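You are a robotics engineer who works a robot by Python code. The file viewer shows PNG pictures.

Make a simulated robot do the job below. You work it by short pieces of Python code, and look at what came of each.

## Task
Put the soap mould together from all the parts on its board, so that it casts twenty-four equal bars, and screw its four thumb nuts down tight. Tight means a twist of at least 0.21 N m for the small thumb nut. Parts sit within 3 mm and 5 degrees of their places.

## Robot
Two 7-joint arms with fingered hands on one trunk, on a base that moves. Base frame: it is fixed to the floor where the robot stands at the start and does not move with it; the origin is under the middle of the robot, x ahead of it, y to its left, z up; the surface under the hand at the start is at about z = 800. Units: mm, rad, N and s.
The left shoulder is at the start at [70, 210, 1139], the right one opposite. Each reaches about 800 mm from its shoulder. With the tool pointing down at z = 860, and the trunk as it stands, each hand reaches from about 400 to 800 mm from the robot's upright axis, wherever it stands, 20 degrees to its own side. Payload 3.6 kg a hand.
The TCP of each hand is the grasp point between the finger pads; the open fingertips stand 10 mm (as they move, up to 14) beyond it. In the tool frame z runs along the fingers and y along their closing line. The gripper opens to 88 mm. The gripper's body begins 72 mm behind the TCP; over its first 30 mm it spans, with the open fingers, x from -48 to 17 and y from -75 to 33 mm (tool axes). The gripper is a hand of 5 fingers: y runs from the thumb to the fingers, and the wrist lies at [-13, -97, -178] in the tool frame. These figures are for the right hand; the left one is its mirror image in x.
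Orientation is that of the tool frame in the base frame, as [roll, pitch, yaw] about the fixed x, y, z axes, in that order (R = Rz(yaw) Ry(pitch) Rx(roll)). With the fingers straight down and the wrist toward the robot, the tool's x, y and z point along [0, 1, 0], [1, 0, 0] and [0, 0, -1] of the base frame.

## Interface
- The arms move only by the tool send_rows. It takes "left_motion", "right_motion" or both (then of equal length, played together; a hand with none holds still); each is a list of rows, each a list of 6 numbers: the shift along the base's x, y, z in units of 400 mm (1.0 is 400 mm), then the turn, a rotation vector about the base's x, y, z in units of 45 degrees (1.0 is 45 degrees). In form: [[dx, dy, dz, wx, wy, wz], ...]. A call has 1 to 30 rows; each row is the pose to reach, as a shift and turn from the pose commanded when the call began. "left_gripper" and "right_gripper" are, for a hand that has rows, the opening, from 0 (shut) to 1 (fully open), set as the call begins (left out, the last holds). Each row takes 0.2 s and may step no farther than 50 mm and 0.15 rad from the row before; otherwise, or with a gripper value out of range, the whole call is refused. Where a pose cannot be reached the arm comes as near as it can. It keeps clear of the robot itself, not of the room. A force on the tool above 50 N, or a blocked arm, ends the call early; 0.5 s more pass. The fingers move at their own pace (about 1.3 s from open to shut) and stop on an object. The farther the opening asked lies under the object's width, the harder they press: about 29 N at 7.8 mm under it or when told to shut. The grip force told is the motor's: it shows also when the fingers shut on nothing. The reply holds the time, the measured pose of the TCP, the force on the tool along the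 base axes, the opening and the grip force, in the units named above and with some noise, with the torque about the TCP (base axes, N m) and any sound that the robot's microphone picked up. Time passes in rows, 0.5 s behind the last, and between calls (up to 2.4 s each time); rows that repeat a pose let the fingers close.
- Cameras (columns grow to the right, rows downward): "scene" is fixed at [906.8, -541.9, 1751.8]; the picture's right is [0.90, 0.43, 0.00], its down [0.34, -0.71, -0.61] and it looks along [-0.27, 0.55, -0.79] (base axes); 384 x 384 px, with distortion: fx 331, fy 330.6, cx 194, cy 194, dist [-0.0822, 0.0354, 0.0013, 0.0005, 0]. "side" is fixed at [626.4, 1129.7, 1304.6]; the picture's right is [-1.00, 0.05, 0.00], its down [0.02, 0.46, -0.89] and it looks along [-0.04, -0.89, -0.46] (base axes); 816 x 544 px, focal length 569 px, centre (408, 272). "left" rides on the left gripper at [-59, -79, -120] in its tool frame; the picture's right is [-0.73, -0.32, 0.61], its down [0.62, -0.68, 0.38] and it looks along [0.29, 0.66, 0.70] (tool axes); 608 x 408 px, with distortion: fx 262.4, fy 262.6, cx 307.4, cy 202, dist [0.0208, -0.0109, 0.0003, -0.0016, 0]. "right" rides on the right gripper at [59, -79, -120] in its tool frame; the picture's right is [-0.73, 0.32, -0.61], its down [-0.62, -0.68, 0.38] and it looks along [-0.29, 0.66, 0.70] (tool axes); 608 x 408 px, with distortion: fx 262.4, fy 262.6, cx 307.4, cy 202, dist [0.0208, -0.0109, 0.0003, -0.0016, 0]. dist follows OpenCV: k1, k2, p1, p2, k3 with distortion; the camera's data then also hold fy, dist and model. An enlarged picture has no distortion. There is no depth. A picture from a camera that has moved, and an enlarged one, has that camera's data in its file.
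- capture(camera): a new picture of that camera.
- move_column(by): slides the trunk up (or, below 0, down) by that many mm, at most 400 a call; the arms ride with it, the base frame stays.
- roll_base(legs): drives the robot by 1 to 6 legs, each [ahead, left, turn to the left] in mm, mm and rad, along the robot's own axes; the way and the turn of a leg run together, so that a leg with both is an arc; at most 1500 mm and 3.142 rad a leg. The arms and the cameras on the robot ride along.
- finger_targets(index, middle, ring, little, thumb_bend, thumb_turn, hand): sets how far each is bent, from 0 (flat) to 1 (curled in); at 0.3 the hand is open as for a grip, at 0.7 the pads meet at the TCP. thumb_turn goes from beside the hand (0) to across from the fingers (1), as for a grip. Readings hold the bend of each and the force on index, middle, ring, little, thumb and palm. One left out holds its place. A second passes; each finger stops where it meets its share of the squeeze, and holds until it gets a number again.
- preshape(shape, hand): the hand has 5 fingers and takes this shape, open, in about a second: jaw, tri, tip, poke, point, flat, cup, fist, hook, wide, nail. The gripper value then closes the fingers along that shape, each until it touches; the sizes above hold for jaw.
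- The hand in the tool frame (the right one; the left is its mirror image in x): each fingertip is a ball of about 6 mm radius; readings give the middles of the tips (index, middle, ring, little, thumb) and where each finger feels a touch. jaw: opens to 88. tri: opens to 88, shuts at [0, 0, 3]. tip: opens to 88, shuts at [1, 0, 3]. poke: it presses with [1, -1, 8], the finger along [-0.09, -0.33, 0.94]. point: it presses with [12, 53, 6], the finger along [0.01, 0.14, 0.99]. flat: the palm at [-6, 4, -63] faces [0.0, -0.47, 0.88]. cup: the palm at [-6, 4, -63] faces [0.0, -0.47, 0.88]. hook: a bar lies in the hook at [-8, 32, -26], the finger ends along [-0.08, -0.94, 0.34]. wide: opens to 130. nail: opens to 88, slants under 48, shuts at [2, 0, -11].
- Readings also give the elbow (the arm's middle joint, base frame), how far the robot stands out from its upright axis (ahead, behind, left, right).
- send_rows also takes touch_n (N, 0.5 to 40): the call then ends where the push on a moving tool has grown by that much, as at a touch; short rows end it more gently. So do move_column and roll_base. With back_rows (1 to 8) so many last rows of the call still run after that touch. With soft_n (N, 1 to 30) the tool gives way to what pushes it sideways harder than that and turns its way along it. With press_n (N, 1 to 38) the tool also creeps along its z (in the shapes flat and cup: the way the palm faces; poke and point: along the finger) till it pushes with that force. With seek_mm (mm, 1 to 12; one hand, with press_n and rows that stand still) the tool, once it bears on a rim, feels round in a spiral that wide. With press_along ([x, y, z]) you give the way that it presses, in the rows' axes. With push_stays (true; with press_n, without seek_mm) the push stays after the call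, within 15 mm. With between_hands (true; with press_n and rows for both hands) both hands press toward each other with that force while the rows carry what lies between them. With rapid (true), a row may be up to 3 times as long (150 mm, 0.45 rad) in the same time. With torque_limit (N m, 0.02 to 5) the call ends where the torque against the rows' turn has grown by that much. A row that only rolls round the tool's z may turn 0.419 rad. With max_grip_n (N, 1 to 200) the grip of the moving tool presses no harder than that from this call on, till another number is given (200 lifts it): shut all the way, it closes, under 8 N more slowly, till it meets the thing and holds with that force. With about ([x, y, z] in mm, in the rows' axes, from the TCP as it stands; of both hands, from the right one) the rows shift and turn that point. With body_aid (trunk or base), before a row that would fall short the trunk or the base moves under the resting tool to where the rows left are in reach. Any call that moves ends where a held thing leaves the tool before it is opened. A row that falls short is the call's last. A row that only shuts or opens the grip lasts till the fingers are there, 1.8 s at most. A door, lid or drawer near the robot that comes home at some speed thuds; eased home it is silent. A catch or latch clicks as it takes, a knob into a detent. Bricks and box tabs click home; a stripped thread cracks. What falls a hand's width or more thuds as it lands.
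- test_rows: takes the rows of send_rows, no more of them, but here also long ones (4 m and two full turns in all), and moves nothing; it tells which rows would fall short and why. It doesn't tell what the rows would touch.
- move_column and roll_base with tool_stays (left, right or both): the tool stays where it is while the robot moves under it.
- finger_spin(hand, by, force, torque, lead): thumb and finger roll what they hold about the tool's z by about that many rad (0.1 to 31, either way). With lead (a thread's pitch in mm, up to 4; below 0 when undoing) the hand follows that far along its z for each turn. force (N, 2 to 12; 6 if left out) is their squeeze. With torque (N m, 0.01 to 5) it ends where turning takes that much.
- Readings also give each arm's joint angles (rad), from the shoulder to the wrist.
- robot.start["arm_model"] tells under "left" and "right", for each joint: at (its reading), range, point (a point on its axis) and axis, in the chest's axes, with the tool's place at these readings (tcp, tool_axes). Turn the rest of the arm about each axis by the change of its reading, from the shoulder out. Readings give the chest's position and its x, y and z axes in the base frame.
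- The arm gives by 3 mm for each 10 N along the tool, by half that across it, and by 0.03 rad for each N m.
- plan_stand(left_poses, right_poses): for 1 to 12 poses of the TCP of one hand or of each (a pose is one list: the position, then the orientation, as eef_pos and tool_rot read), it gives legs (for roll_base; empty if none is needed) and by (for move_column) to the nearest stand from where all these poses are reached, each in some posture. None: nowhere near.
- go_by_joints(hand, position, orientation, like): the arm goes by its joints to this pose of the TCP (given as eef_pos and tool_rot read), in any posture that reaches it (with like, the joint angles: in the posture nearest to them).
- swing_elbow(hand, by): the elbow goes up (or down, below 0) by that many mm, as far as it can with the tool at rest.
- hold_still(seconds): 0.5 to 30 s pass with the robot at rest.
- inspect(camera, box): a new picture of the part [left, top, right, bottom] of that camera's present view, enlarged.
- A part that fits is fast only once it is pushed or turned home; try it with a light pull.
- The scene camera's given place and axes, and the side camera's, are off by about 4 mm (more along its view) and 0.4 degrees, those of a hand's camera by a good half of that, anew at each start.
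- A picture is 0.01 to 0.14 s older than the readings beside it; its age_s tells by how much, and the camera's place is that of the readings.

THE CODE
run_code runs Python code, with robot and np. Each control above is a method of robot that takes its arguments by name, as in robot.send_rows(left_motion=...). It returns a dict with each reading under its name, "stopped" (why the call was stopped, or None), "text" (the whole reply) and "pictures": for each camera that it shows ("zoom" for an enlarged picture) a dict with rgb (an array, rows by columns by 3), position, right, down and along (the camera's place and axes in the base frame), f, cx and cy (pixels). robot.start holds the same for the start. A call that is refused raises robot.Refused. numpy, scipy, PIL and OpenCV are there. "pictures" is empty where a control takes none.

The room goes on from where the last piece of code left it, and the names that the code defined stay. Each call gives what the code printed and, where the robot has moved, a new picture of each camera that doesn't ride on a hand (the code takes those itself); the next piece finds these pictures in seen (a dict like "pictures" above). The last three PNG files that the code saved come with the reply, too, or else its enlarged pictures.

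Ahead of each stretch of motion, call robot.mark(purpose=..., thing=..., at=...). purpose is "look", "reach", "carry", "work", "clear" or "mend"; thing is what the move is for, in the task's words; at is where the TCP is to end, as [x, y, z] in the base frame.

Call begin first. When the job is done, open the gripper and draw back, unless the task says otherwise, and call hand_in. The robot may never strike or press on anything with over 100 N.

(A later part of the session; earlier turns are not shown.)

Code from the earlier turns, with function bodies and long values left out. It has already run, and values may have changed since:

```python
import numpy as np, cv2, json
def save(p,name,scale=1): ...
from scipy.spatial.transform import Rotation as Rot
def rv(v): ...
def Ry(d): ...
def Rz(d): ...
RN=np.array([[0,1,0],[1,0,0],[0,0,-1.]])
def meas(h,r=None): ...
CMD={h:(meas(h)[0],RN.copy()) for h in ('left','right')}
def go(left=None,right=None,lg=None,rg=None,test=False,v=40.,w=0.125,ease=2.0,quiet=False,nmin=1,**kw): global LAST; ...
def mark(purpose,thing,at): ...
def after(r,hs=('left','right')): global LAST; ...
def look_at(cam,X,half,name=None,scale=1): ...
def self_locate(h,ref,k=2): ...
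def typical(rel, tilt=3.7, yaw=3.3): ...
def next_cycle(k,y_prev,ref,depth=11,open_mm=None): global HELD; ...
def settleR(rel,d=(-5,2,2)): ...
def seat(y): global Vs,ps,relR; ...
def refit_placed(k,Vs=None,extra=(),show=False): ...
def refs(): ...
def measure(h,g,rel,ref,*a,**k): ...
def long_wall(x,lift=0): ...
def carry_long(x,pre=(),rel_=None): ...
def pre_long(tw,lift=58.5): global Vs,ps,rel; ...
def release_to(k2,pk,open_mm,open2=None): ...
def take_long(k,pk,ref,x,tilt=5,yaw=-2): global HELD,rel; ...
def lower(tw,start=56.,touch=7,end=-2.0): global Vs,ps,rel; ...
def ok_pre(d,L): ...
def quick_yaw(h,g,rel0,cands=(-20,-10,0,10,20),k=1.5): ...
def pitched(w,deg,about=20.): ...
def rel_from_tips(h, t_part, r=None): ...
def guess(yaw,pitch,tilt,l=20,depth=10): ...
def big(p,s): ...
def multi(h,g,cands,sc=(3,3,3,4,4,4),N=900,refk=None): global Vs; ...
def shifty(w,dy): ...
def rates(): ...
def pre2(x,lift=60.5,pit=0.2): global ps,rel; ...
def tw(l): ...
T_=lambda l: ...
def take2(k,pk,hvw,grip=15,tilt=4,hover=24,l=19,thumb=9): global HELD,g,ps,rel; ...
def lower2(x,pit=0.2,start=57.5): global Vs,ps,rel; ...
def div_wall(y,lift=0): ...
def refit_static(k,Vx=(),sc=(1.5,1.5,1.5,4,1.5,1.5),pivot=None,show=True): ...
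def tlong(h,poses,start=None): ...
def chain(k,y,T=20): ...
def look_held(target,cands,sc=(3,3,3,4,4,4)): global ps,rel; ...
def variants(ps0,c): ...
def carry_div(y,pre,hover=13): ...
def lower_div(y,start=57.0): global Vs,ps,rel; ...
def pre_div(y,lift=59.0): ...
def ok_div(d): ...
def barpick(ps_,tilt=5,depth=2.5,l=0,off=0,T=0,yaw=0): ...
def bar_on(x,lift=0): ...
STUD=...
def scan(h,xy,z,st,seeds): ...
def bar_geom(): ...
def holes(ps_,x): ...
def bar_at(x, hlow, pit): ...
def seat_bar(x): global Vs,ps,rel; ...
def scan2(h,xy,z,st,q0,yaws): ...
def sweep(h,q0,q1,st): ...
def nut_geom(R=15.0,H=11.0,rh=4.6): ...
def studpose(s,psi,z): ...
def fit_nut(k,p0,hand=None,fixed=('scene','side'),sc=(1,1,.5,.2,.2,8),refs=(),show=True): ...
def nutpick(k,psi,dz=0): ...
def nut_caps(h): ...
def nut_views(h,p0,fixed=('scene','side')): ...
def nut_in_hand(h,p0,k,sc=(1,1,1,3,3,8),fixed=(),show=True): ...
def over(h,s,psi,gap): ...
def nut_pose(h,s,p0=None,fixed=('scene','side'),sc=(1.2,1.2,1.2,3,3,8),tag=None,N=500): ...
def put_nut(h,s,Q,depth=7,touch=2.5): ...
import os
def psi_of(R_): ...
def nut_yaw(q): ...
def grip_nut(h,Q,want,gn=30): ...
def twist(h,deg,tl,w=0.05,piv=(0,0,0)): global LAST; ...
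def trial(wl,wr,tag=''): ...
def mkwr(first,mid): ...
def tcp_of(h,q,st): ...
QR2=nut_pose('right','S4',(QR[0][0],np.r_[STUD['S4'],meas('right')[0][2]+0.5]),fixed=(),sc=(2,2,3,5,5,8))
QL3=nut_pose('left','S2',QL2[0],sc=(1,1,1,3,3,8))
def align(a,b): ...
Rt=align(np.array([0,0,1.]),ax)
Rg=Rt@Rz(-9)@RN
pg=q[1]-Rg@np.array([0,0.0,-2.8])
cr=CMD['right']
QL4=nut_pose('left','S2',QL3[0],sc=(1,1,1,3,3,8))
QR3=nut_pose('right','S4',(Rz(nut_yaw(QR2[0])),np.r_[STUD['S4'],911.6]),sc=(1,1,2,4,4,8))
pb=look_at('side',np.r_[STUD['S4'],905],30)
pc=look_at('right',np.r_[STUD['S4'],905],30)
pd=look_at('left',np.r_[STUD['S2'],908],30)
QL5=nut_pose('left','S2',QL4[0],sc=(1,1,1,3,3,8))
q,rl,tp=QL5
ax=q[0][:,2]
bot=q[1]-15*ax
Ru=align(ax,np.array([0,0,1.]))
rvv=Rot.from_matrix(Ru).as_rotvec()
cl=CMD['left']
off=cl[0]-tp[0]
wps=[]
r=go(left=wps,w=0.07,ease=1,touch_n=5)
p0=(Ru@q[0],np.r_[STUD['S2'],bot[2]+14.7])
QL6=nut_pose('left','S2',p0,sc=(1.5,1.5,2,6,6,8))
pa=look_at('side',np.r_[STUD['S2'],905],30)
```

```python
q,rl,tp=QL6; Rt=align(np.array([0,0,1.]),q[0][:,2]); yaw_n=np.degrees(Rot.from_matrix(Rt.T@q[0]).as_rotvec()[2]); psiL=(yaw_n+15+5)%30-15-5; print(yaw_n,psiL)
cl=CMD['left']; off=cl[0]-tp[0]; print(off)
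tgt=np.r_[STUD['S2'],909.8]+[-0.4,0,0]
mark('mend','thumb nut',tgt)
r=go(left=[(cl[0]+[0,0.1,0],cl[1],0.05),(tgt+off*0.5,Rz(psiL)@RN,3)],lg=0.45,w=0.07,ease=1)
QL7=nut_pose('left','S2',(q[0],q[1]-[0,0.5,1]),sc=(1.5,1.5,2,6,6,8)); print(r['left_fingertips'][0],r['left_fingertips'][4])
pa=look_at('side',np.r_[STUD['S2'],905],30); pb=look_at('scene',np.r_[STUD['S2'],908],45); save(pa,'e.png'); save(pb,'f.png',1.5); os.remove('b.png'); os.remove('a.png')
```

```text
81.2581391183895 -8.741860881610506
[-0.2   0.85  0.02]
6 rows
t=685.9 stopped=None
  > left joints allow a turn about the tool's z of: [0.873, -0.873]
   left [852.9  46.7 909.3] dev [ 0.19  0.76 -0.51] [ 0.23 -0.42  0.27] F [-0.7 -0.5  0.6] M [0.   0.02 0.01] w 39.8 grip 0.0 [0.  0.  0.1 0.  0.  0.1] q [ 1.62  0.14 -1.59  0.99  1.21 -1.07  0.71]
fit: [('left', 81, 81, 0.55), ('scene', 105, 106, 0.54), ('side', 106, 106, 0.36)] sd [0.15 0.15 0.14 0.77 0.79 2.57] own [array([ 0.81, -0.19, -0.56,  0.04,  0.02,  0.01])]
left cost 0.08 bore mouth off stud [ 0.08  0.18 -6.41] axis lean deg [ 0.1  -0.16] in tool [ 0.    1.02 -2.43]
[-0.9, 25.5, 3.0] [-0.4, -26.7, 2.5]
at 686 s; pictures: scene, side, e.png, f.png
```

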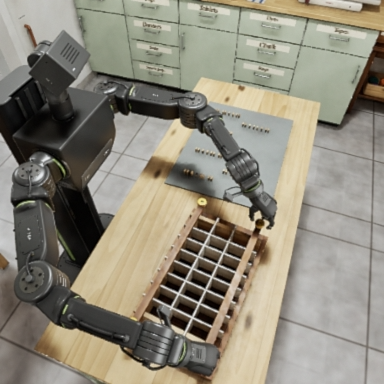

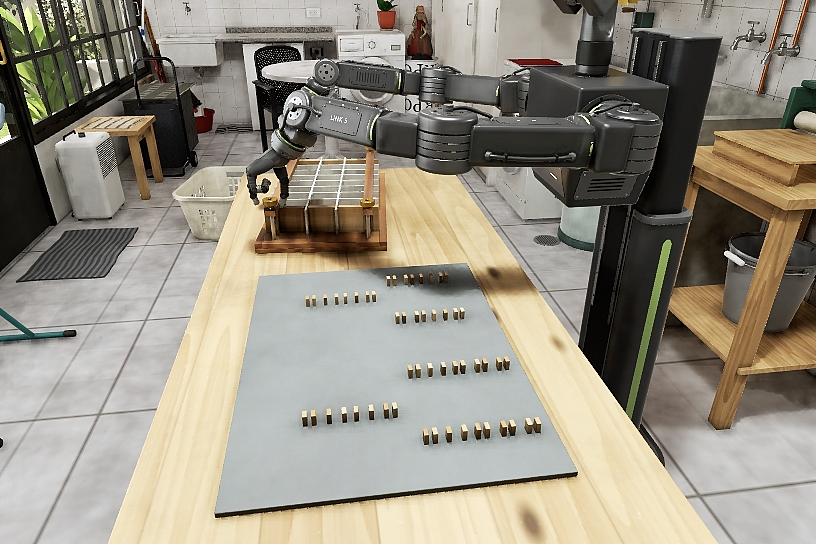

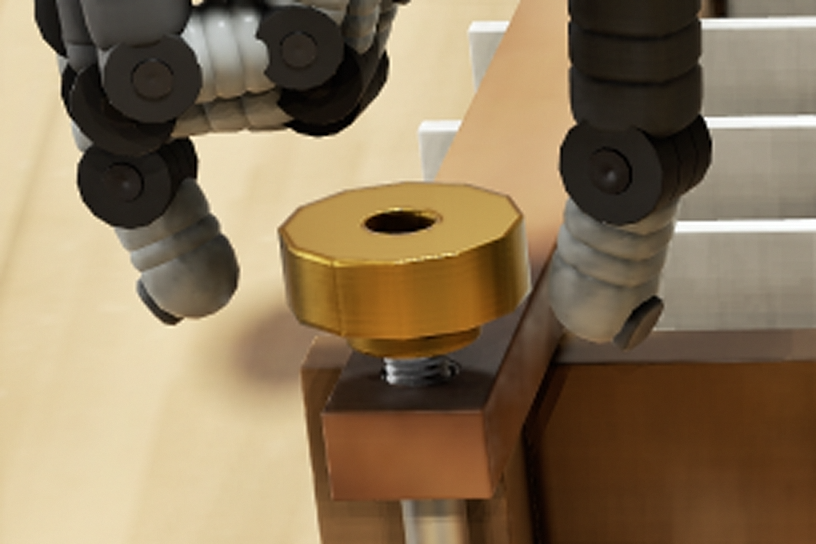

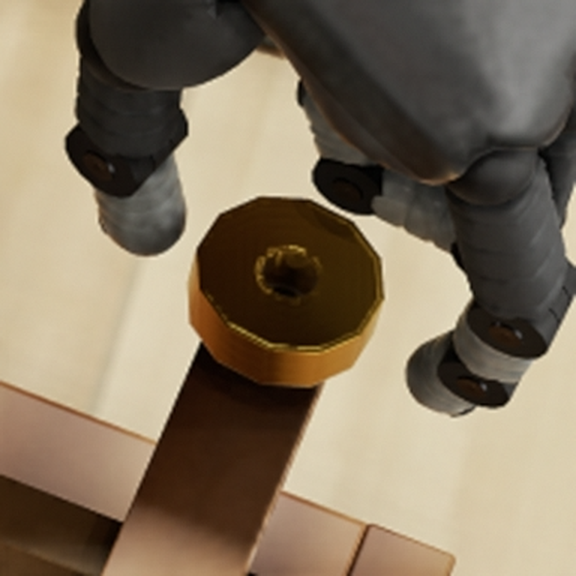

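```python
cr=CMD['right']
mark('work','thumb nut',cr[0]+[-1,-0.4,0])
r=go(right=[(cr[0]+[-0.9,-0.4,0.6],cr[1])],rg=0.0,ease=0,nmin=4,max_grip_n=6)
QR4=nut_pose('right','S4',QR3[0],fixed=(),sc=(1,1,2,4,4,8)); print(r['right_fingertips'][0],r['right_fingertips'][4])
pc=look_at('right',np.r_[STUD['S4'],905],30); save(pc,'f.png',1.3); os.remove('a.png')
```

```text
4 rows
t=687.8 stopped=None
  > right joints allow a turn about the tool's z of: [1.745, -0.349]
   right [ 854.2 -377.9  908.2] dev [ 1.   1.3 -0.1] [0.11 0.04 0.  ] F [0.8 0.7 0.6] M [ 0.03 -0.01  0.01] w 23.8 grip 5.5 [5.9 0.  0.  0.1 4.1 0. ] q [ 1.46  0.98 -1.28  1.    1.6  -1.09 -0.32]
fit: [('right', 64, 65, 0.5)] sd [1.07 0.28 1.4  1.79 1.37 3.96] own [array([0.28, 0.24, 0.11, 0.08, 0.01, 0.  ])]
right cost 0.09 bore mouth off stud [-0.09 -0.5  -6.63] axis lean deg [3.24 1.23] in tool [-0.75  0.42 -3.17]
[0.1, 17.0, 2.9] [-0.1, -19.1, 1.8]
at 688 s; pictures: scene, side, f.png
```

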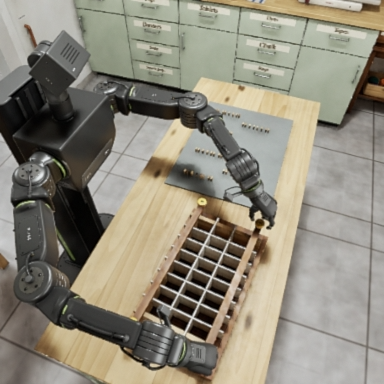

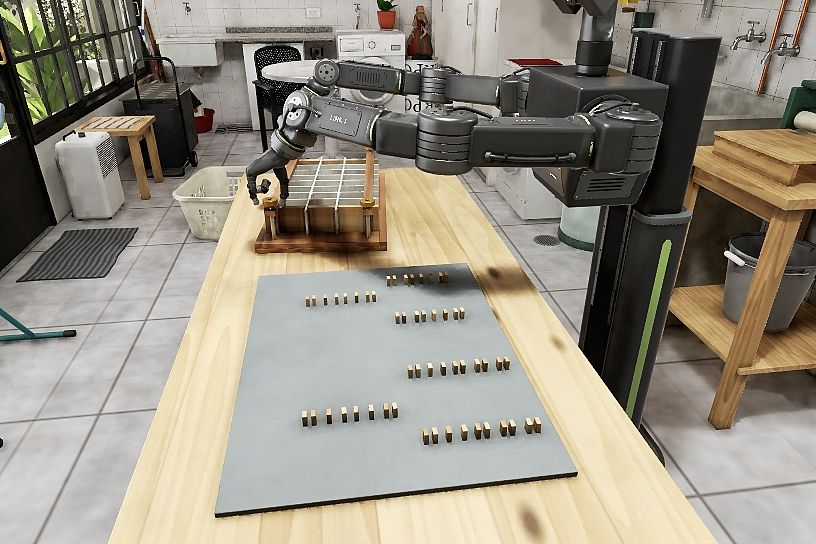

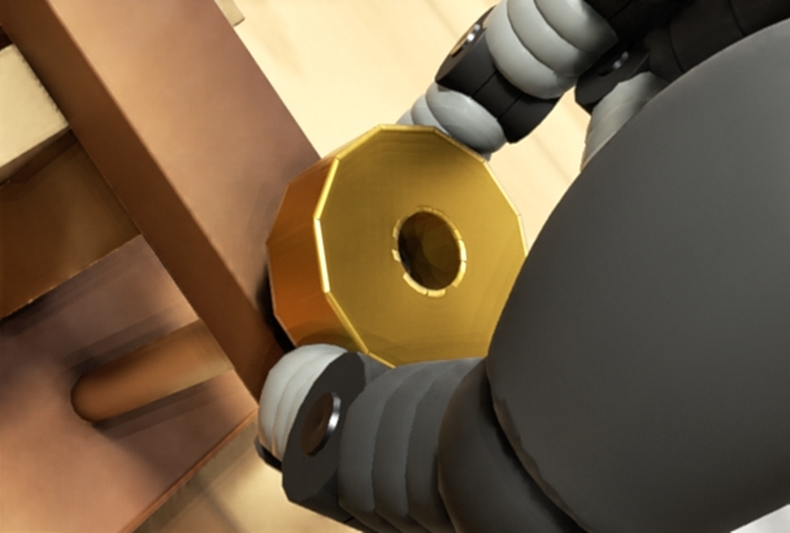

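```python
mark('work','thumb nut',CMD['right'][0]-[0,0,1.5])
r=robot.finger_spin(hand='right',by=7.5,lead=1.25,torque=0.06)
after(r)
QR5=nut_pose('right','S4',(Rz(0),np.r_[STUD['S4'],909.8]),fixed=(),sc=(1,1,2,4,4,15)); print(r['right_fingertips'][0],r['right_fingertips'][4])
pc=look_at('right',np.r_[STUD['S4'],905],30); save(pc,'f.png',1.3); os.remove('a.png')
```

```text
t=712.2 stopped=None
  > fingers rolled: 7.505
  > strokes: 12
   left [852.9  47.2 909.4] dev [0. 0. 0.] [0. 0. 0.] F [-0.2  0.4 -0.4] M [-0.01 -0.02 -0.02] w 39.8 grip 0.0 [0.  0.1 0.  0.  0.1 0. ] q [ 1.62  0.14 -1.58  0.99  1.21 -1.07  0.71]
   right [ 852.7 -378.2  905.5] dev [0. 0. 0.] [0. 0. 0.] F [ 0.2  0.8 -1.1] M [ 0.01 -0.04  0.03] w 28.9 grip 0.0 [0.  0.  0.1 0.  0.1 0.1] q [ 1.46  0.98 -1.28  1.01  1.6  -1.09 -0.32]
base [166.6, -7.8, 0.094] chest [171.5, -5.9, 1063.9]
fit: [('right', 80, 85, 0.31)] sd [0.84 0.24 1.14 1.48 1.11 3.07] own [array([ 0.42, -0.32,  1.13,  0.11,  0.03, -0.  ])]
right cost 0.09 bore mouth off stud [-0.32 -0.39 -7.83] axis lean deg [3.24 1.02] in tool [-0.86  0.56 -5.05]
[7.4, 20.8, 3.9] [-7.0, -21.0, 3.8]
at 712 s; pictures: scene, side, f.png
```

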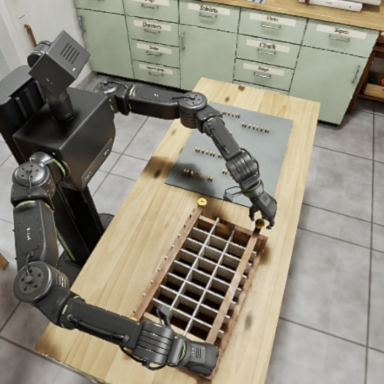

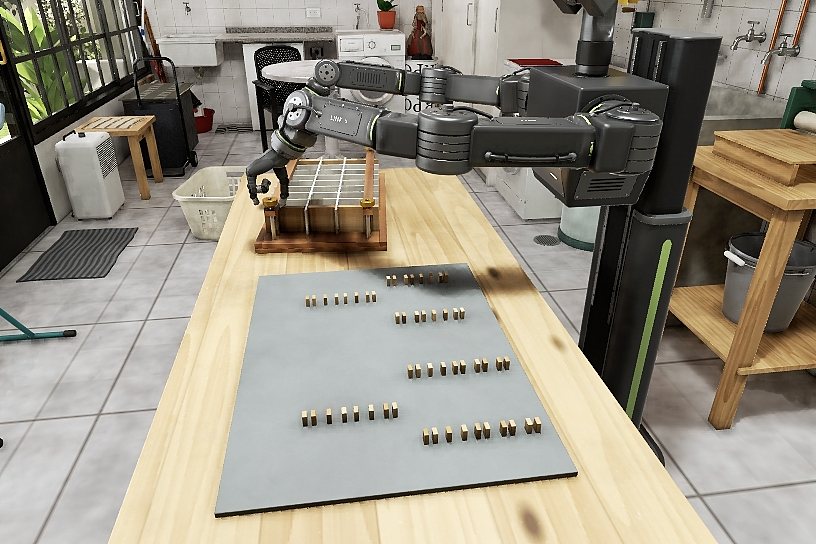

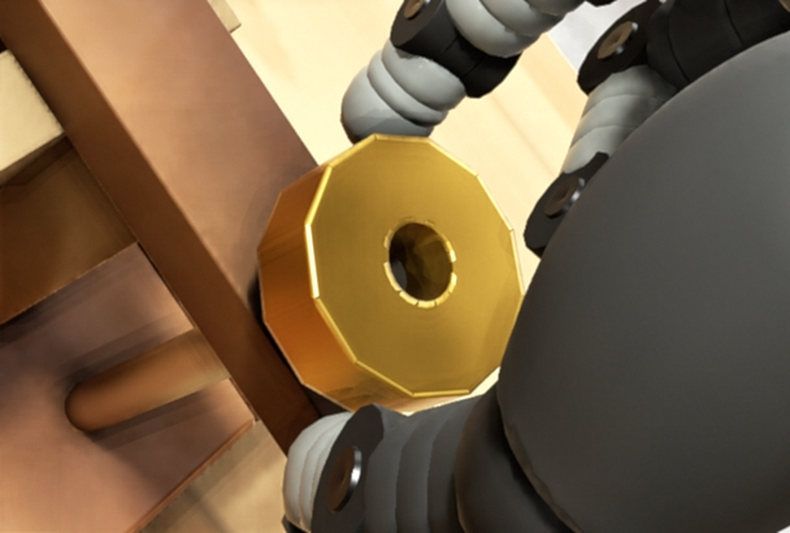

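```python
mark('work','thumb nut',CMD['right'][0]-[0,0,3.3])
r=robot.finger_spin(hand='right',by=18,lead=1.25,torque=0.06)
after(r)
QR6=nut_pose('right','S4',(Rz(0),np.r_[STUD['S4'],906.4]),fixed=(),sc=(1,1,2,2,2,15)); print(r['right_fingertips'][0],r['right_fingertips'][4])
pc=look_at('right',np.r_[STUD['S4'],902],30); save(pc,'f.png',1.3); os.remove('a.png')
```

```text
t=761.8 stopped=the twist at the wrist rose to the torque asked for
  > fingers rolled: 16.842
  > strokes: 24
  > stopped: the twist at the wrist rose to the torque asked for
   left [852.9  47.1 909.3] dev [0. 0. 0.] [0. 0. 0.] F [-1.1  0.   0.5] M [ 0.   -0.01 -0.01] w 39.8 grip 0.1 [0.  0.  0.1 0.  0.  0. ] q [ 1.62  0.14 -1.58  0.99  1.21 -1.07  0.71]
   right [ 853.3 -379.1  902.7] dev [0. 0. 0.] [0. 0. 0.] F [-0.2 -0.5 -0.2] M [-0.02 -0.01  0.01] w 30.9 grip 0.0 [0.  0.1 0.  0.1 0.1 0. ] q [ 1.45  0.98 -1.28  1.01  1.6  -1.08 -0.32]
base [166.6, -7.8, 0.094] chest [171.5, -5.9, 1063.9]
fit: [('right', 76, 76, 0.29)] sd [0.93 0.24 1.28 1.42 1.28 3.21] own [array([ 0.27, -0.26,  0.57,  0.04, -0.  , -0.11])]
right cost 0.11 bore mouth off stud [  1.28  -0.45 -13.48] axis lean deg [-0.53  0.39] in tool [-0.41  1.44 -2.01]
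[-1.4, 22.5, 3.4] [-0.3, -22.0, 2.1]
at 762 s; pictures: scene, side, f.png
```

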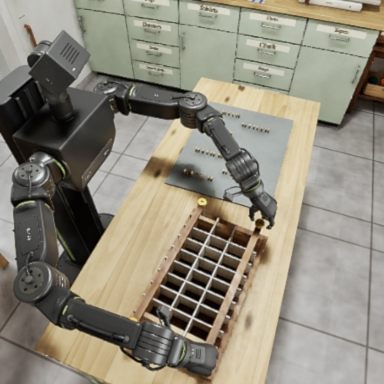

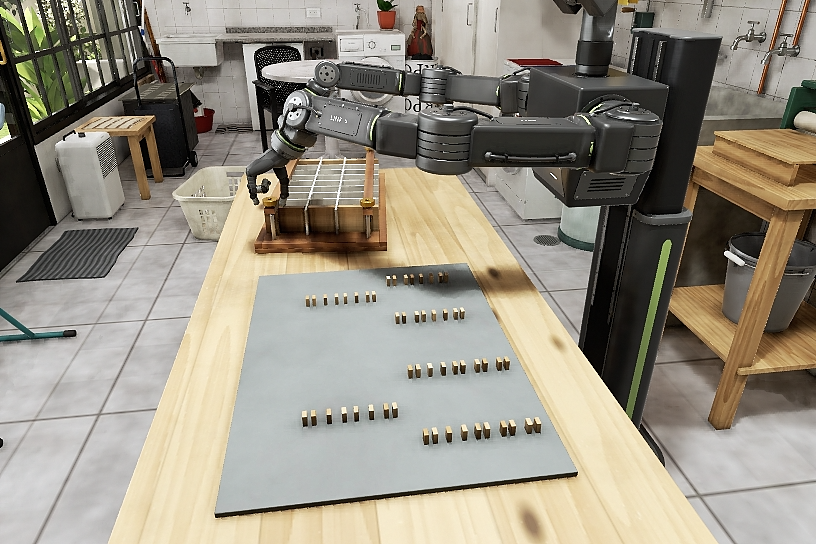

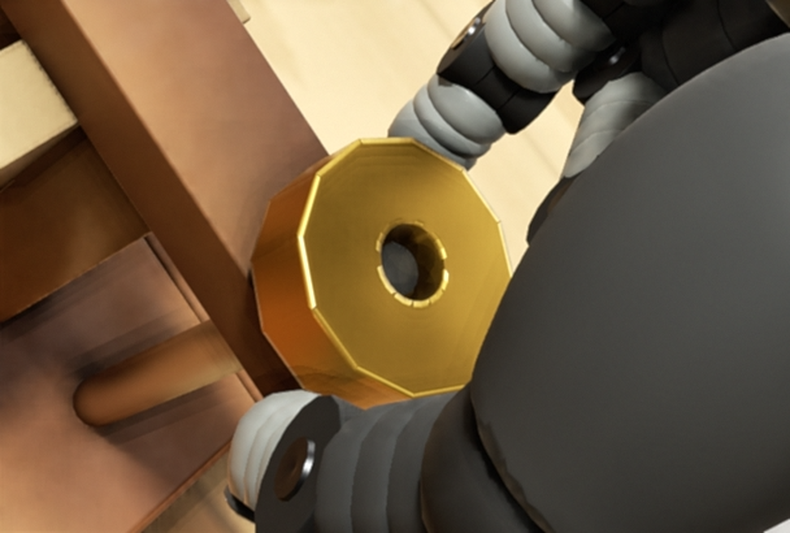

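```python
pa=look_at('side',np.r_[STUD['S2'],895],30)
mark('work','thumb nut',CMD['left'][0]-[0,0,4])
r=robot.finger_spin(hand='left',by=16,lead=1.25,torque=0.06)
after(r)
QL8=nut_pose('left','S2',(Rz(0),np.r_[STUD['S2'],908]),sc=(1,1,2,2,2,15)); print(r['left_fingertips'][0],r['left_fingertips'][4])
pb=look_at('side',np.r_[STUD['S2'],895],30); save(np.hstack([pa['rgb'],pb['rgb']]),'e.png'); os.remove('b.png'); os.remove('a.png')
```

```text
t=816.1 stopped=None
  > fingers rolled: 15.97
  > strokes: 26
   left [853.3  47.3 905.5] dev [0. 0. 0.] [0. 0. 0.] F [0.1 0.6 0.5] M [-0.01  0.02  0.  ] w 33.9 grip 0.0 [0.1 0.  0.  0.  0.  0. ] q [ 1.62  0.14 -1.59  0.99  1.2  -1.06  0.71]
   right [ 853.4 -379.   902.7] dev [0. 0. 0.] [0. 0. 0.] F [-0.1  0.   1.1] M [-0.02  0.01  0.02] w 32.5 grip 0.0 [0.  0.1 0.1 0.  0.  0.1] q [ 1.45  0.98 -1.28  1.01  1.6  -1.08 -0.32]
base [166.6, -7.8, 0.094] chest [171.5, -5.9, 1063.9]
fit: [('left', 76, 78, 0.37), ('scene', 101, 102, 0.25), ('side', 106, 106, 0.48)] sd [0.16 0.16 0.15 0.76 0.75 2.69] own [array([ 0.58,  1.18, -0.17, -0.03,  0.  ,  0.23])]
left cost 0.14 bore mouth off stud [ -0.06  -0.25 -10.47] axis lean deg [0.68 0.59] in tool [-2.24  1.47 -2.8 ]
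[-1.5, 21.7, 3.6] [-0.4, -23.7, 2.8]
at 816 s; pictures: scene, side, e.png
```

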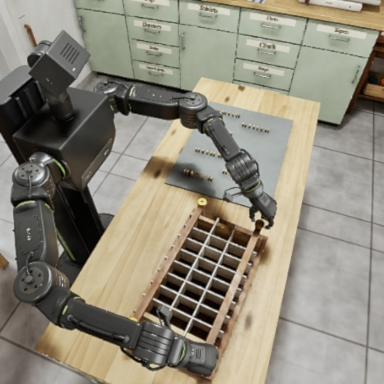

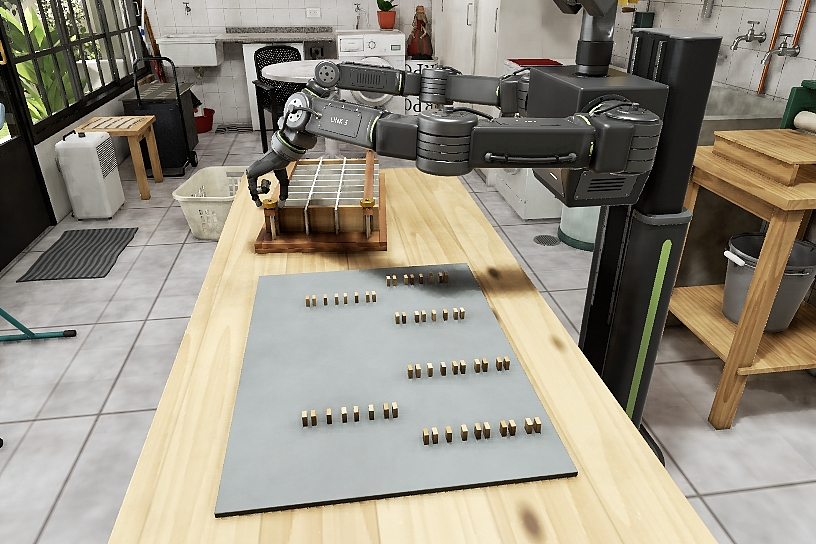

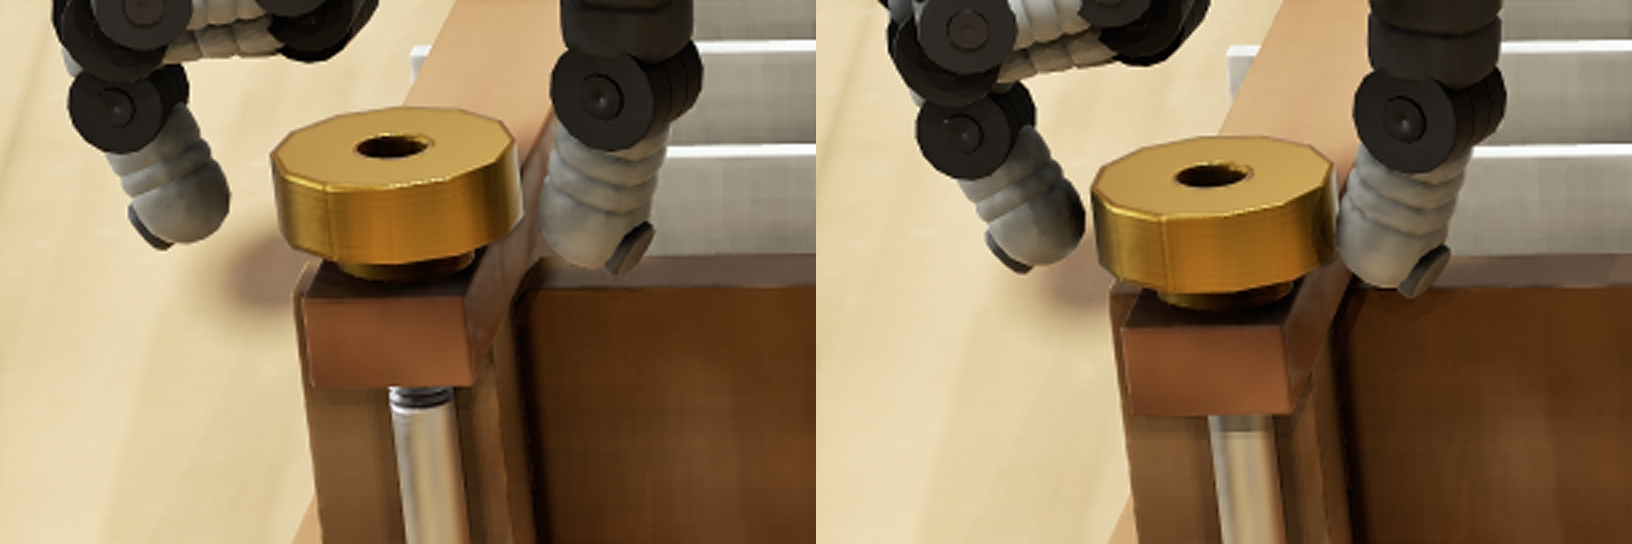

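```python
mark('work','thumb nut',CMD['left'][0]-[0,0,1.3])
r=robot.finger_spin(hand='left',by=10,lead=1.25,torque=0.07)
after(r)
QL9=nut_pose('left','S2',(Rz(0),np.r_[STUD['S2'],906.5]),sc=(1,1,2,2,2,15)); print(r['left_fingertips'][0],r['left_fingertips'][4],nut_yaw(QL9[0])%30)
QR7=nut_pose('right','S4',(Rz(0),np.r_[STUD['S4'],906.2]),fixed=(),sc=(.5,.5,1,2,2,15)); print(r['right_fingertips'][0],r['right_fingertips'][4],nut_yaw(QR7[0])%30)
pb=look_at('side',np.r_[STUD['S2'],895],30); save(pb,'e.png')
```

```text
t=834.8 stopped=the twist at the wrist rose to the torque asked for
  > fingers rolled: 4.817
  > strokes: 8
  > stopped: the twist at the wrist rose to the torque asked for
   left [853.3  47.4 904.1] dev [0. 0. 0.] [0. 0. 0.] F [-0.2  0.1 -0.6] M [ 0.01 -0.01  0.02] w 26.7 grip 0.0 [0.  0.  0.1 0.  0.1 0. ] q [ 1.61  0.14 -1.59  0.99  1.2  -1.06  0.71]
   right [ 853.4 -379.   902.7] dev [0. 0. 0.] [0. 0. 0.] F [-0.5  0.7 -0.9] M [0.01 0.   0.01] w 32.5 grip 0.0 [0.  0.1 0.  0.1 0.1 0. ] q [ 1.45  0.98 -1.28  1.    1.6  -1.08 -0.32]
base [166.6, -7.8, 0.094] chest [171.5, -5.9, 1063.9]
fit: [('left', 90, 95, 0.36), ('scene', 95, 101, 0.2), ('side', 89, 93, 0.43)] sd [0.16 0.14 0.15 0.74 0.78 2.53] own [array([ 0.14,  0.07,  0.16,  0.01, -0.04,  0.09])]
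left cost 0.13 bore mouth off stud [ -0.03  -0.11 -11.55] axis lean deg [0.45 0.13] in tool [-2.02  0.22 -2.58]
[-6.4, 21.4, 4.0] [6.2, -21.5, 3.3] 18.007044146372106
fit: [('right', 76, 79, 0.28)] sd [0.84 0.24 1.17 1.32 1.18 2.95] own [array([ 0.47, -0.31,  0.27,  0.08,  0.01, -0.1 ])]
right cost 0.11 bore mouth off stud [  1.09  -0.38 -12.71] axis lean deg [-0.53  0.41] in tool [-0.33  1.16 -2.37]
[-0.5, 22.9, 3.9] [0.2, -23.8, 2.3] 2.154409244359932
at 835 s; pictures: scene, side, b.png, a.png, e.png
```

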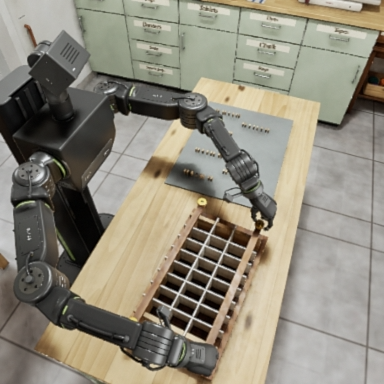

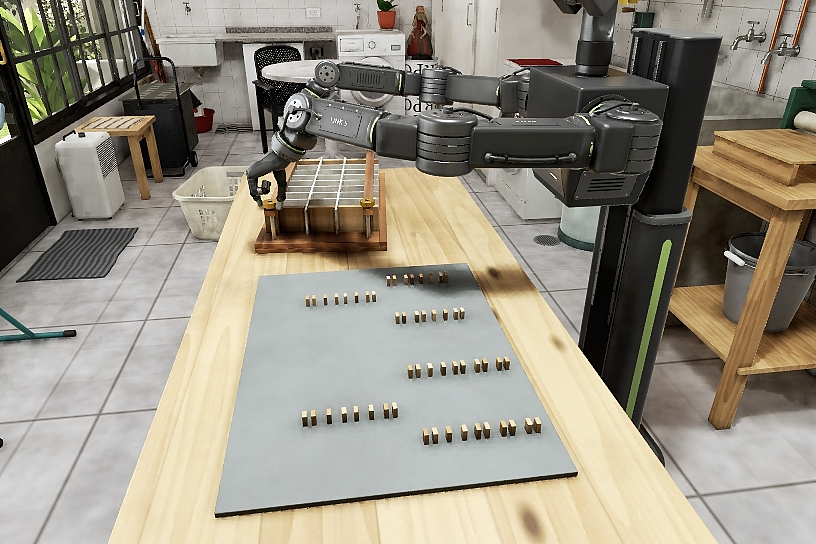

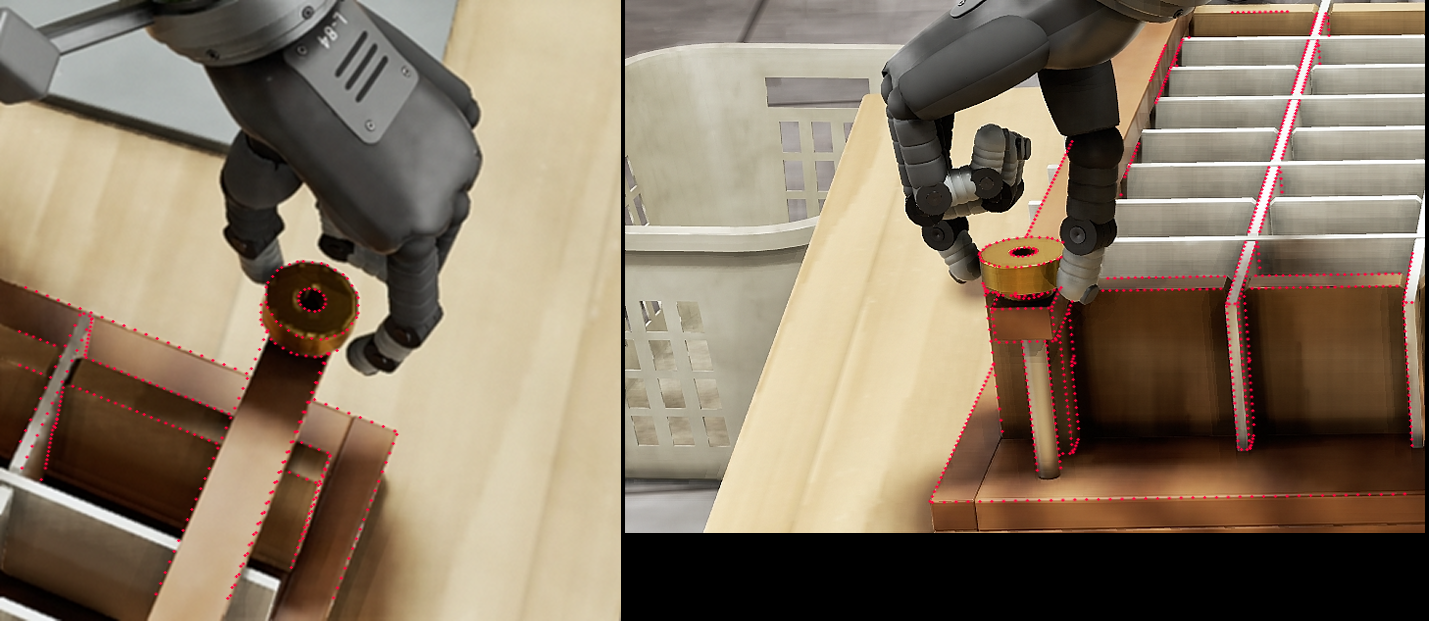

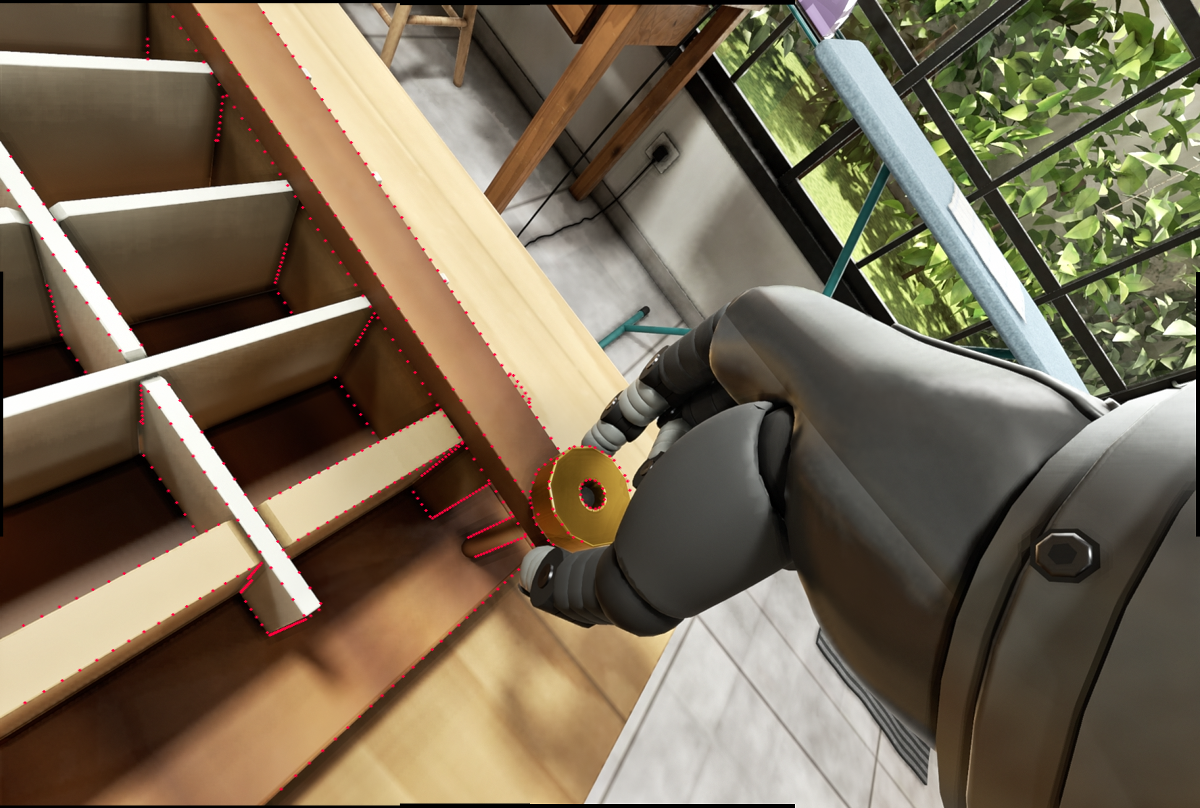

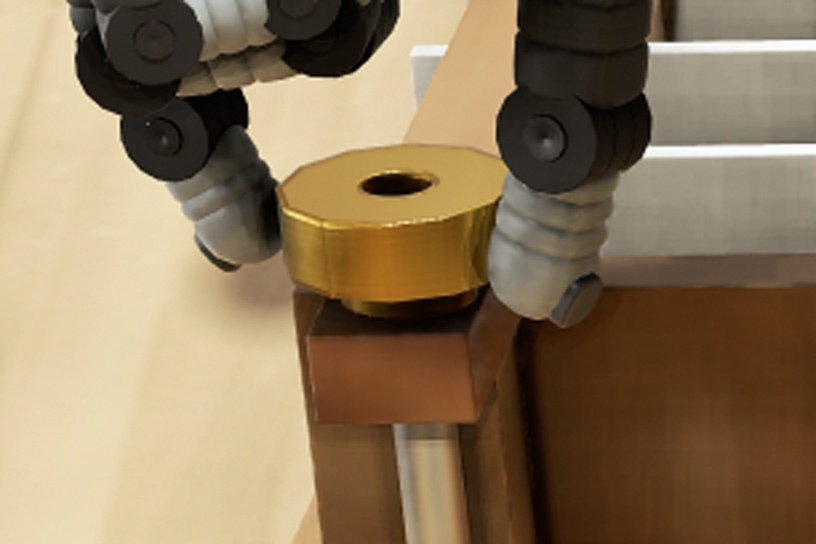

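```python
cl=CMD['left']; cr=CMD['right']
mark('work','thumb nut',cl[0])
r=go(left=[(cl[0]+[0.2,-1.4,-0.3],cl[1])],right=[(cr[0]+[0.4,0.1,0.3],cr[1])],lg=0.0,rg=0.0,ease=0,nmin=5,max_grip_n=30)
for h in ('left','right'): print(h,r[h+'_fingertips'][0],r[h+'_fingertips'][4],r[h+'_touch'][0],r[h+'_touch'][4])
QLa=nut_pose('left','S2',QL9[0],sc=(1,1,1,2,2,15)); print('yaw',nut_yaw(QLa[0])%30)
QRa=nut_pose('right','S4',QR7[0],fixed=(),sc=(1,1,1,2,2,15)); print('yaw',nut_yaw(QRa[0])%30)
os.remove('b.png')
```

```text
5 rows
t=836.9 stopped=None
  > left joints allow a turn about the tool's z of: [0.873, -0.873]
  > right joints allow a turn about the tool's z of: [1.92, -0.349]
   left [853.9  52.5 904.1] dev [0.4 6.5 0.3] [ 0.06 -0.01  0.17] F [ 0.7  9.1 -0.5] M [-0.03  0.01 -0.01] w 17.6 grip 29.0 [23.5  0.1  0.   0.  25.7  0. ] q [ 1.61  0.14 -1.59  0.99  1.2  -1.06  0.71]
   right [ 853.5 -375.   903.2] dev [-0.3  3.9  0.2] [-0.15  0.07  0.12] F [-4.5  5.7 -0.1] M [ 0.03 -0.03 -0.01] w 19.7 grip 29.0 [22.   0.   0.   0.1 25.2  0. ] q [ 1.45  0.98 -1.28  1.01  1.61 -1.08 -0.32]
left [0.4, 15.3, 2.9] [4.1, -14.8, 2.1] [-1.3, 12.3, 2.8] [1.8, -12.2, 2.1]
right [1.1, 15.4, 3.0] [4.4, -15.6, 1.9] [0.4, 13.5, 3.0] [1.7, -13.0, 1.4]
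fit: [('left', 72, 82, 0.4), ('scene', 91, 95, 0.24), ('side', 61, 61, 0.49)] sd [0.19 0.16 0.17 0.81 1.01 2.89] own [array([ 1.15, -0.16, -0.94,  0.06,  0.1 ,  0.12])]
left cost 0.11 bore mouth off stud [  0.04  -0.03 -11.57] axis lean deg [-0.37 -0.09] in tool [-5.6   1.13 -2.55]
yaw 17.671155002384705
fit: [('right', 40, 41, 0.42)] sd [1.46 0.32 1.83 1.69 1.83 4.16] own [array([-0.01,  0.01,  0.48,  0.02,  0.05, -0.05])]
right cost 0.09 bore mouth off stud [  1.49  -0.85 -13.78] axis lean deg [1.63 1.71] in tool [-4.43  0.73 -1.37]
yaw 1.0924355634136882
at 837 s; pictures: scene, side, a.png
```

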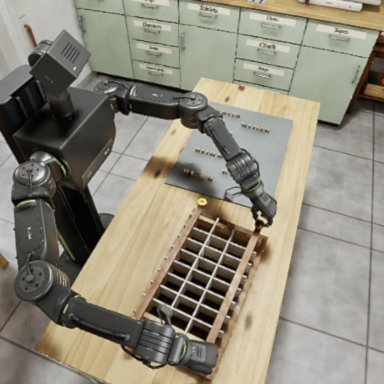

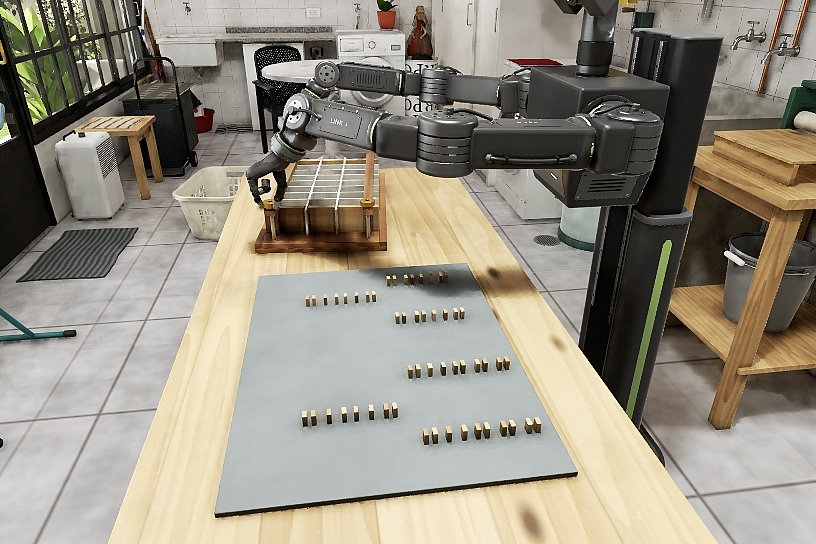

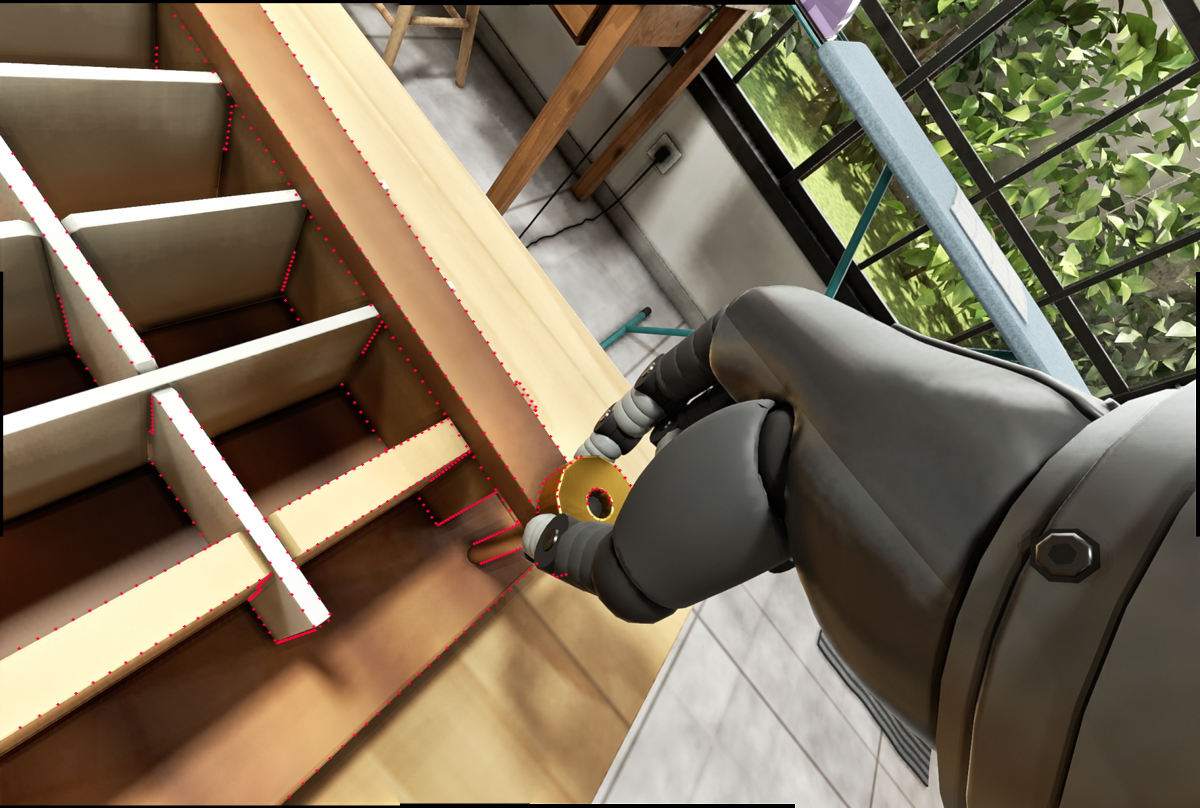

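```python
cl=CMD['left']; cr=CMD['right']
mark('mend','thumb nut',cl[0])
r=go(left=[cl],right=[cr],lg=0.40,rg=0.40,ease=0,nmin=2)
def tool_from_cam(h,V):
    # tool pose without the readings' noise: from the camera's place as the mould's edges show it
    return V
QLa=nut_pose('left','S2',QL9[0],sc=(1,1,1,2,2,15)); print('yaw',nut_yaw(QLa[0])%30,QLa[2][0],meas('left')[0],r['left_fingertips'][0],r['left_fingertips'][4])
QRa=nut_pose('right','S4',(QR7[0][0],np.r_[STUD['S4'],906.2]),fixed=(),sc=(.5,.5,1,2,2,15)); print('yaw',nut_yaw(QRa[0])%30,QRa[2][0],meas('right')[0],r['right_fingertips'][0],r['right_fingertips'][4])
pa=look_at('scene',np.r_[STUD['S2'],902],35); pb=look_at('left',np.r_[STUD['S2'],902],32); pc=look_at('right',np.r_[STUD['S4'],902],32)
os.remove('a.png'); os.remove('b.png')
save(pa,'e.png',2); save(np.hstack([pb['rgb'],pc['rgb']]),'f.png',1.3)
```

```text
2 rows
t=839.0 stopped=None
  > left joints allow a turn about the tool's z of: [0.873, -0.873]
  > right joints allow a turn about the tool's z of: [1.92, -0.349]
   left [852.4  48.9 905.7] dev [-1.1  2.9  1.9] [-0.06  0.01  0.29] F [ 0.4 -0.4 -0.1] M [-0.01 -0.01 -0.01] w 37.7 grip 0.1 [0.1 0.  0.  0.  0.1 0.1] q [ 1.61  0.14 -1.59  0.99  1.2  -1.07  0.72]
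   right [ 852.3 -377.6  902.3] dev [-1.5  1.3 -0.7] [0. 0. 0.] F [0.8 0.4 0.4] M [-0.01  0.    0.01] w 36.9 grip 0.0 [0.  0.1 0.1 0.  0.  0.1] q [ 1.45  0.98 -1.28  1.01  1.6  -1.08 -0.31]
fit: [('left', 102, 102, 0.38), ('scene', 102, 106, 0.27), ('side', 106, 106, 0.51)] sd [0.15 0.13 0.14 0.7  0.73 2.27] own [array([ 1.09,  0.27, -0.42,  0.02,  0.04,  0.18])]
left cost 0.11 bore mouth off stud [ -0.13  -0.06 -11.56] axis lean deg [0.62 0.21] in tool [-2.44  2.11 -1.33]
yaw 18.08693810346851 [851.52  48.23 905.21] [852.4  48.9 905.7] [-0.3, 23.7, 3.2] [0.3, -24.8, 1.3]
fit: [('right', 76, 76, 0.29)] sd [0.91 0.24 1.25 1.35 1.22 3.  ] own [array([-0.18,  0.03,  1.31,  0.06,  0.03, -0.03])]
right cost 0.11 bore mouth off stud [  1.08  -0.4  -12.47] axis lean deg [-0.6  0.6] in tool [-1.91  1.45 -4.28]
yaw 2.19744948871093 [ 853.25 -377.48  901.36] [ 852.3 -377.6  902.3] [0.4, 22.7, 2.9] [1.6, -25.3, 1.4]
at 839 s; pictures: scene, side, e.png, f.png
```

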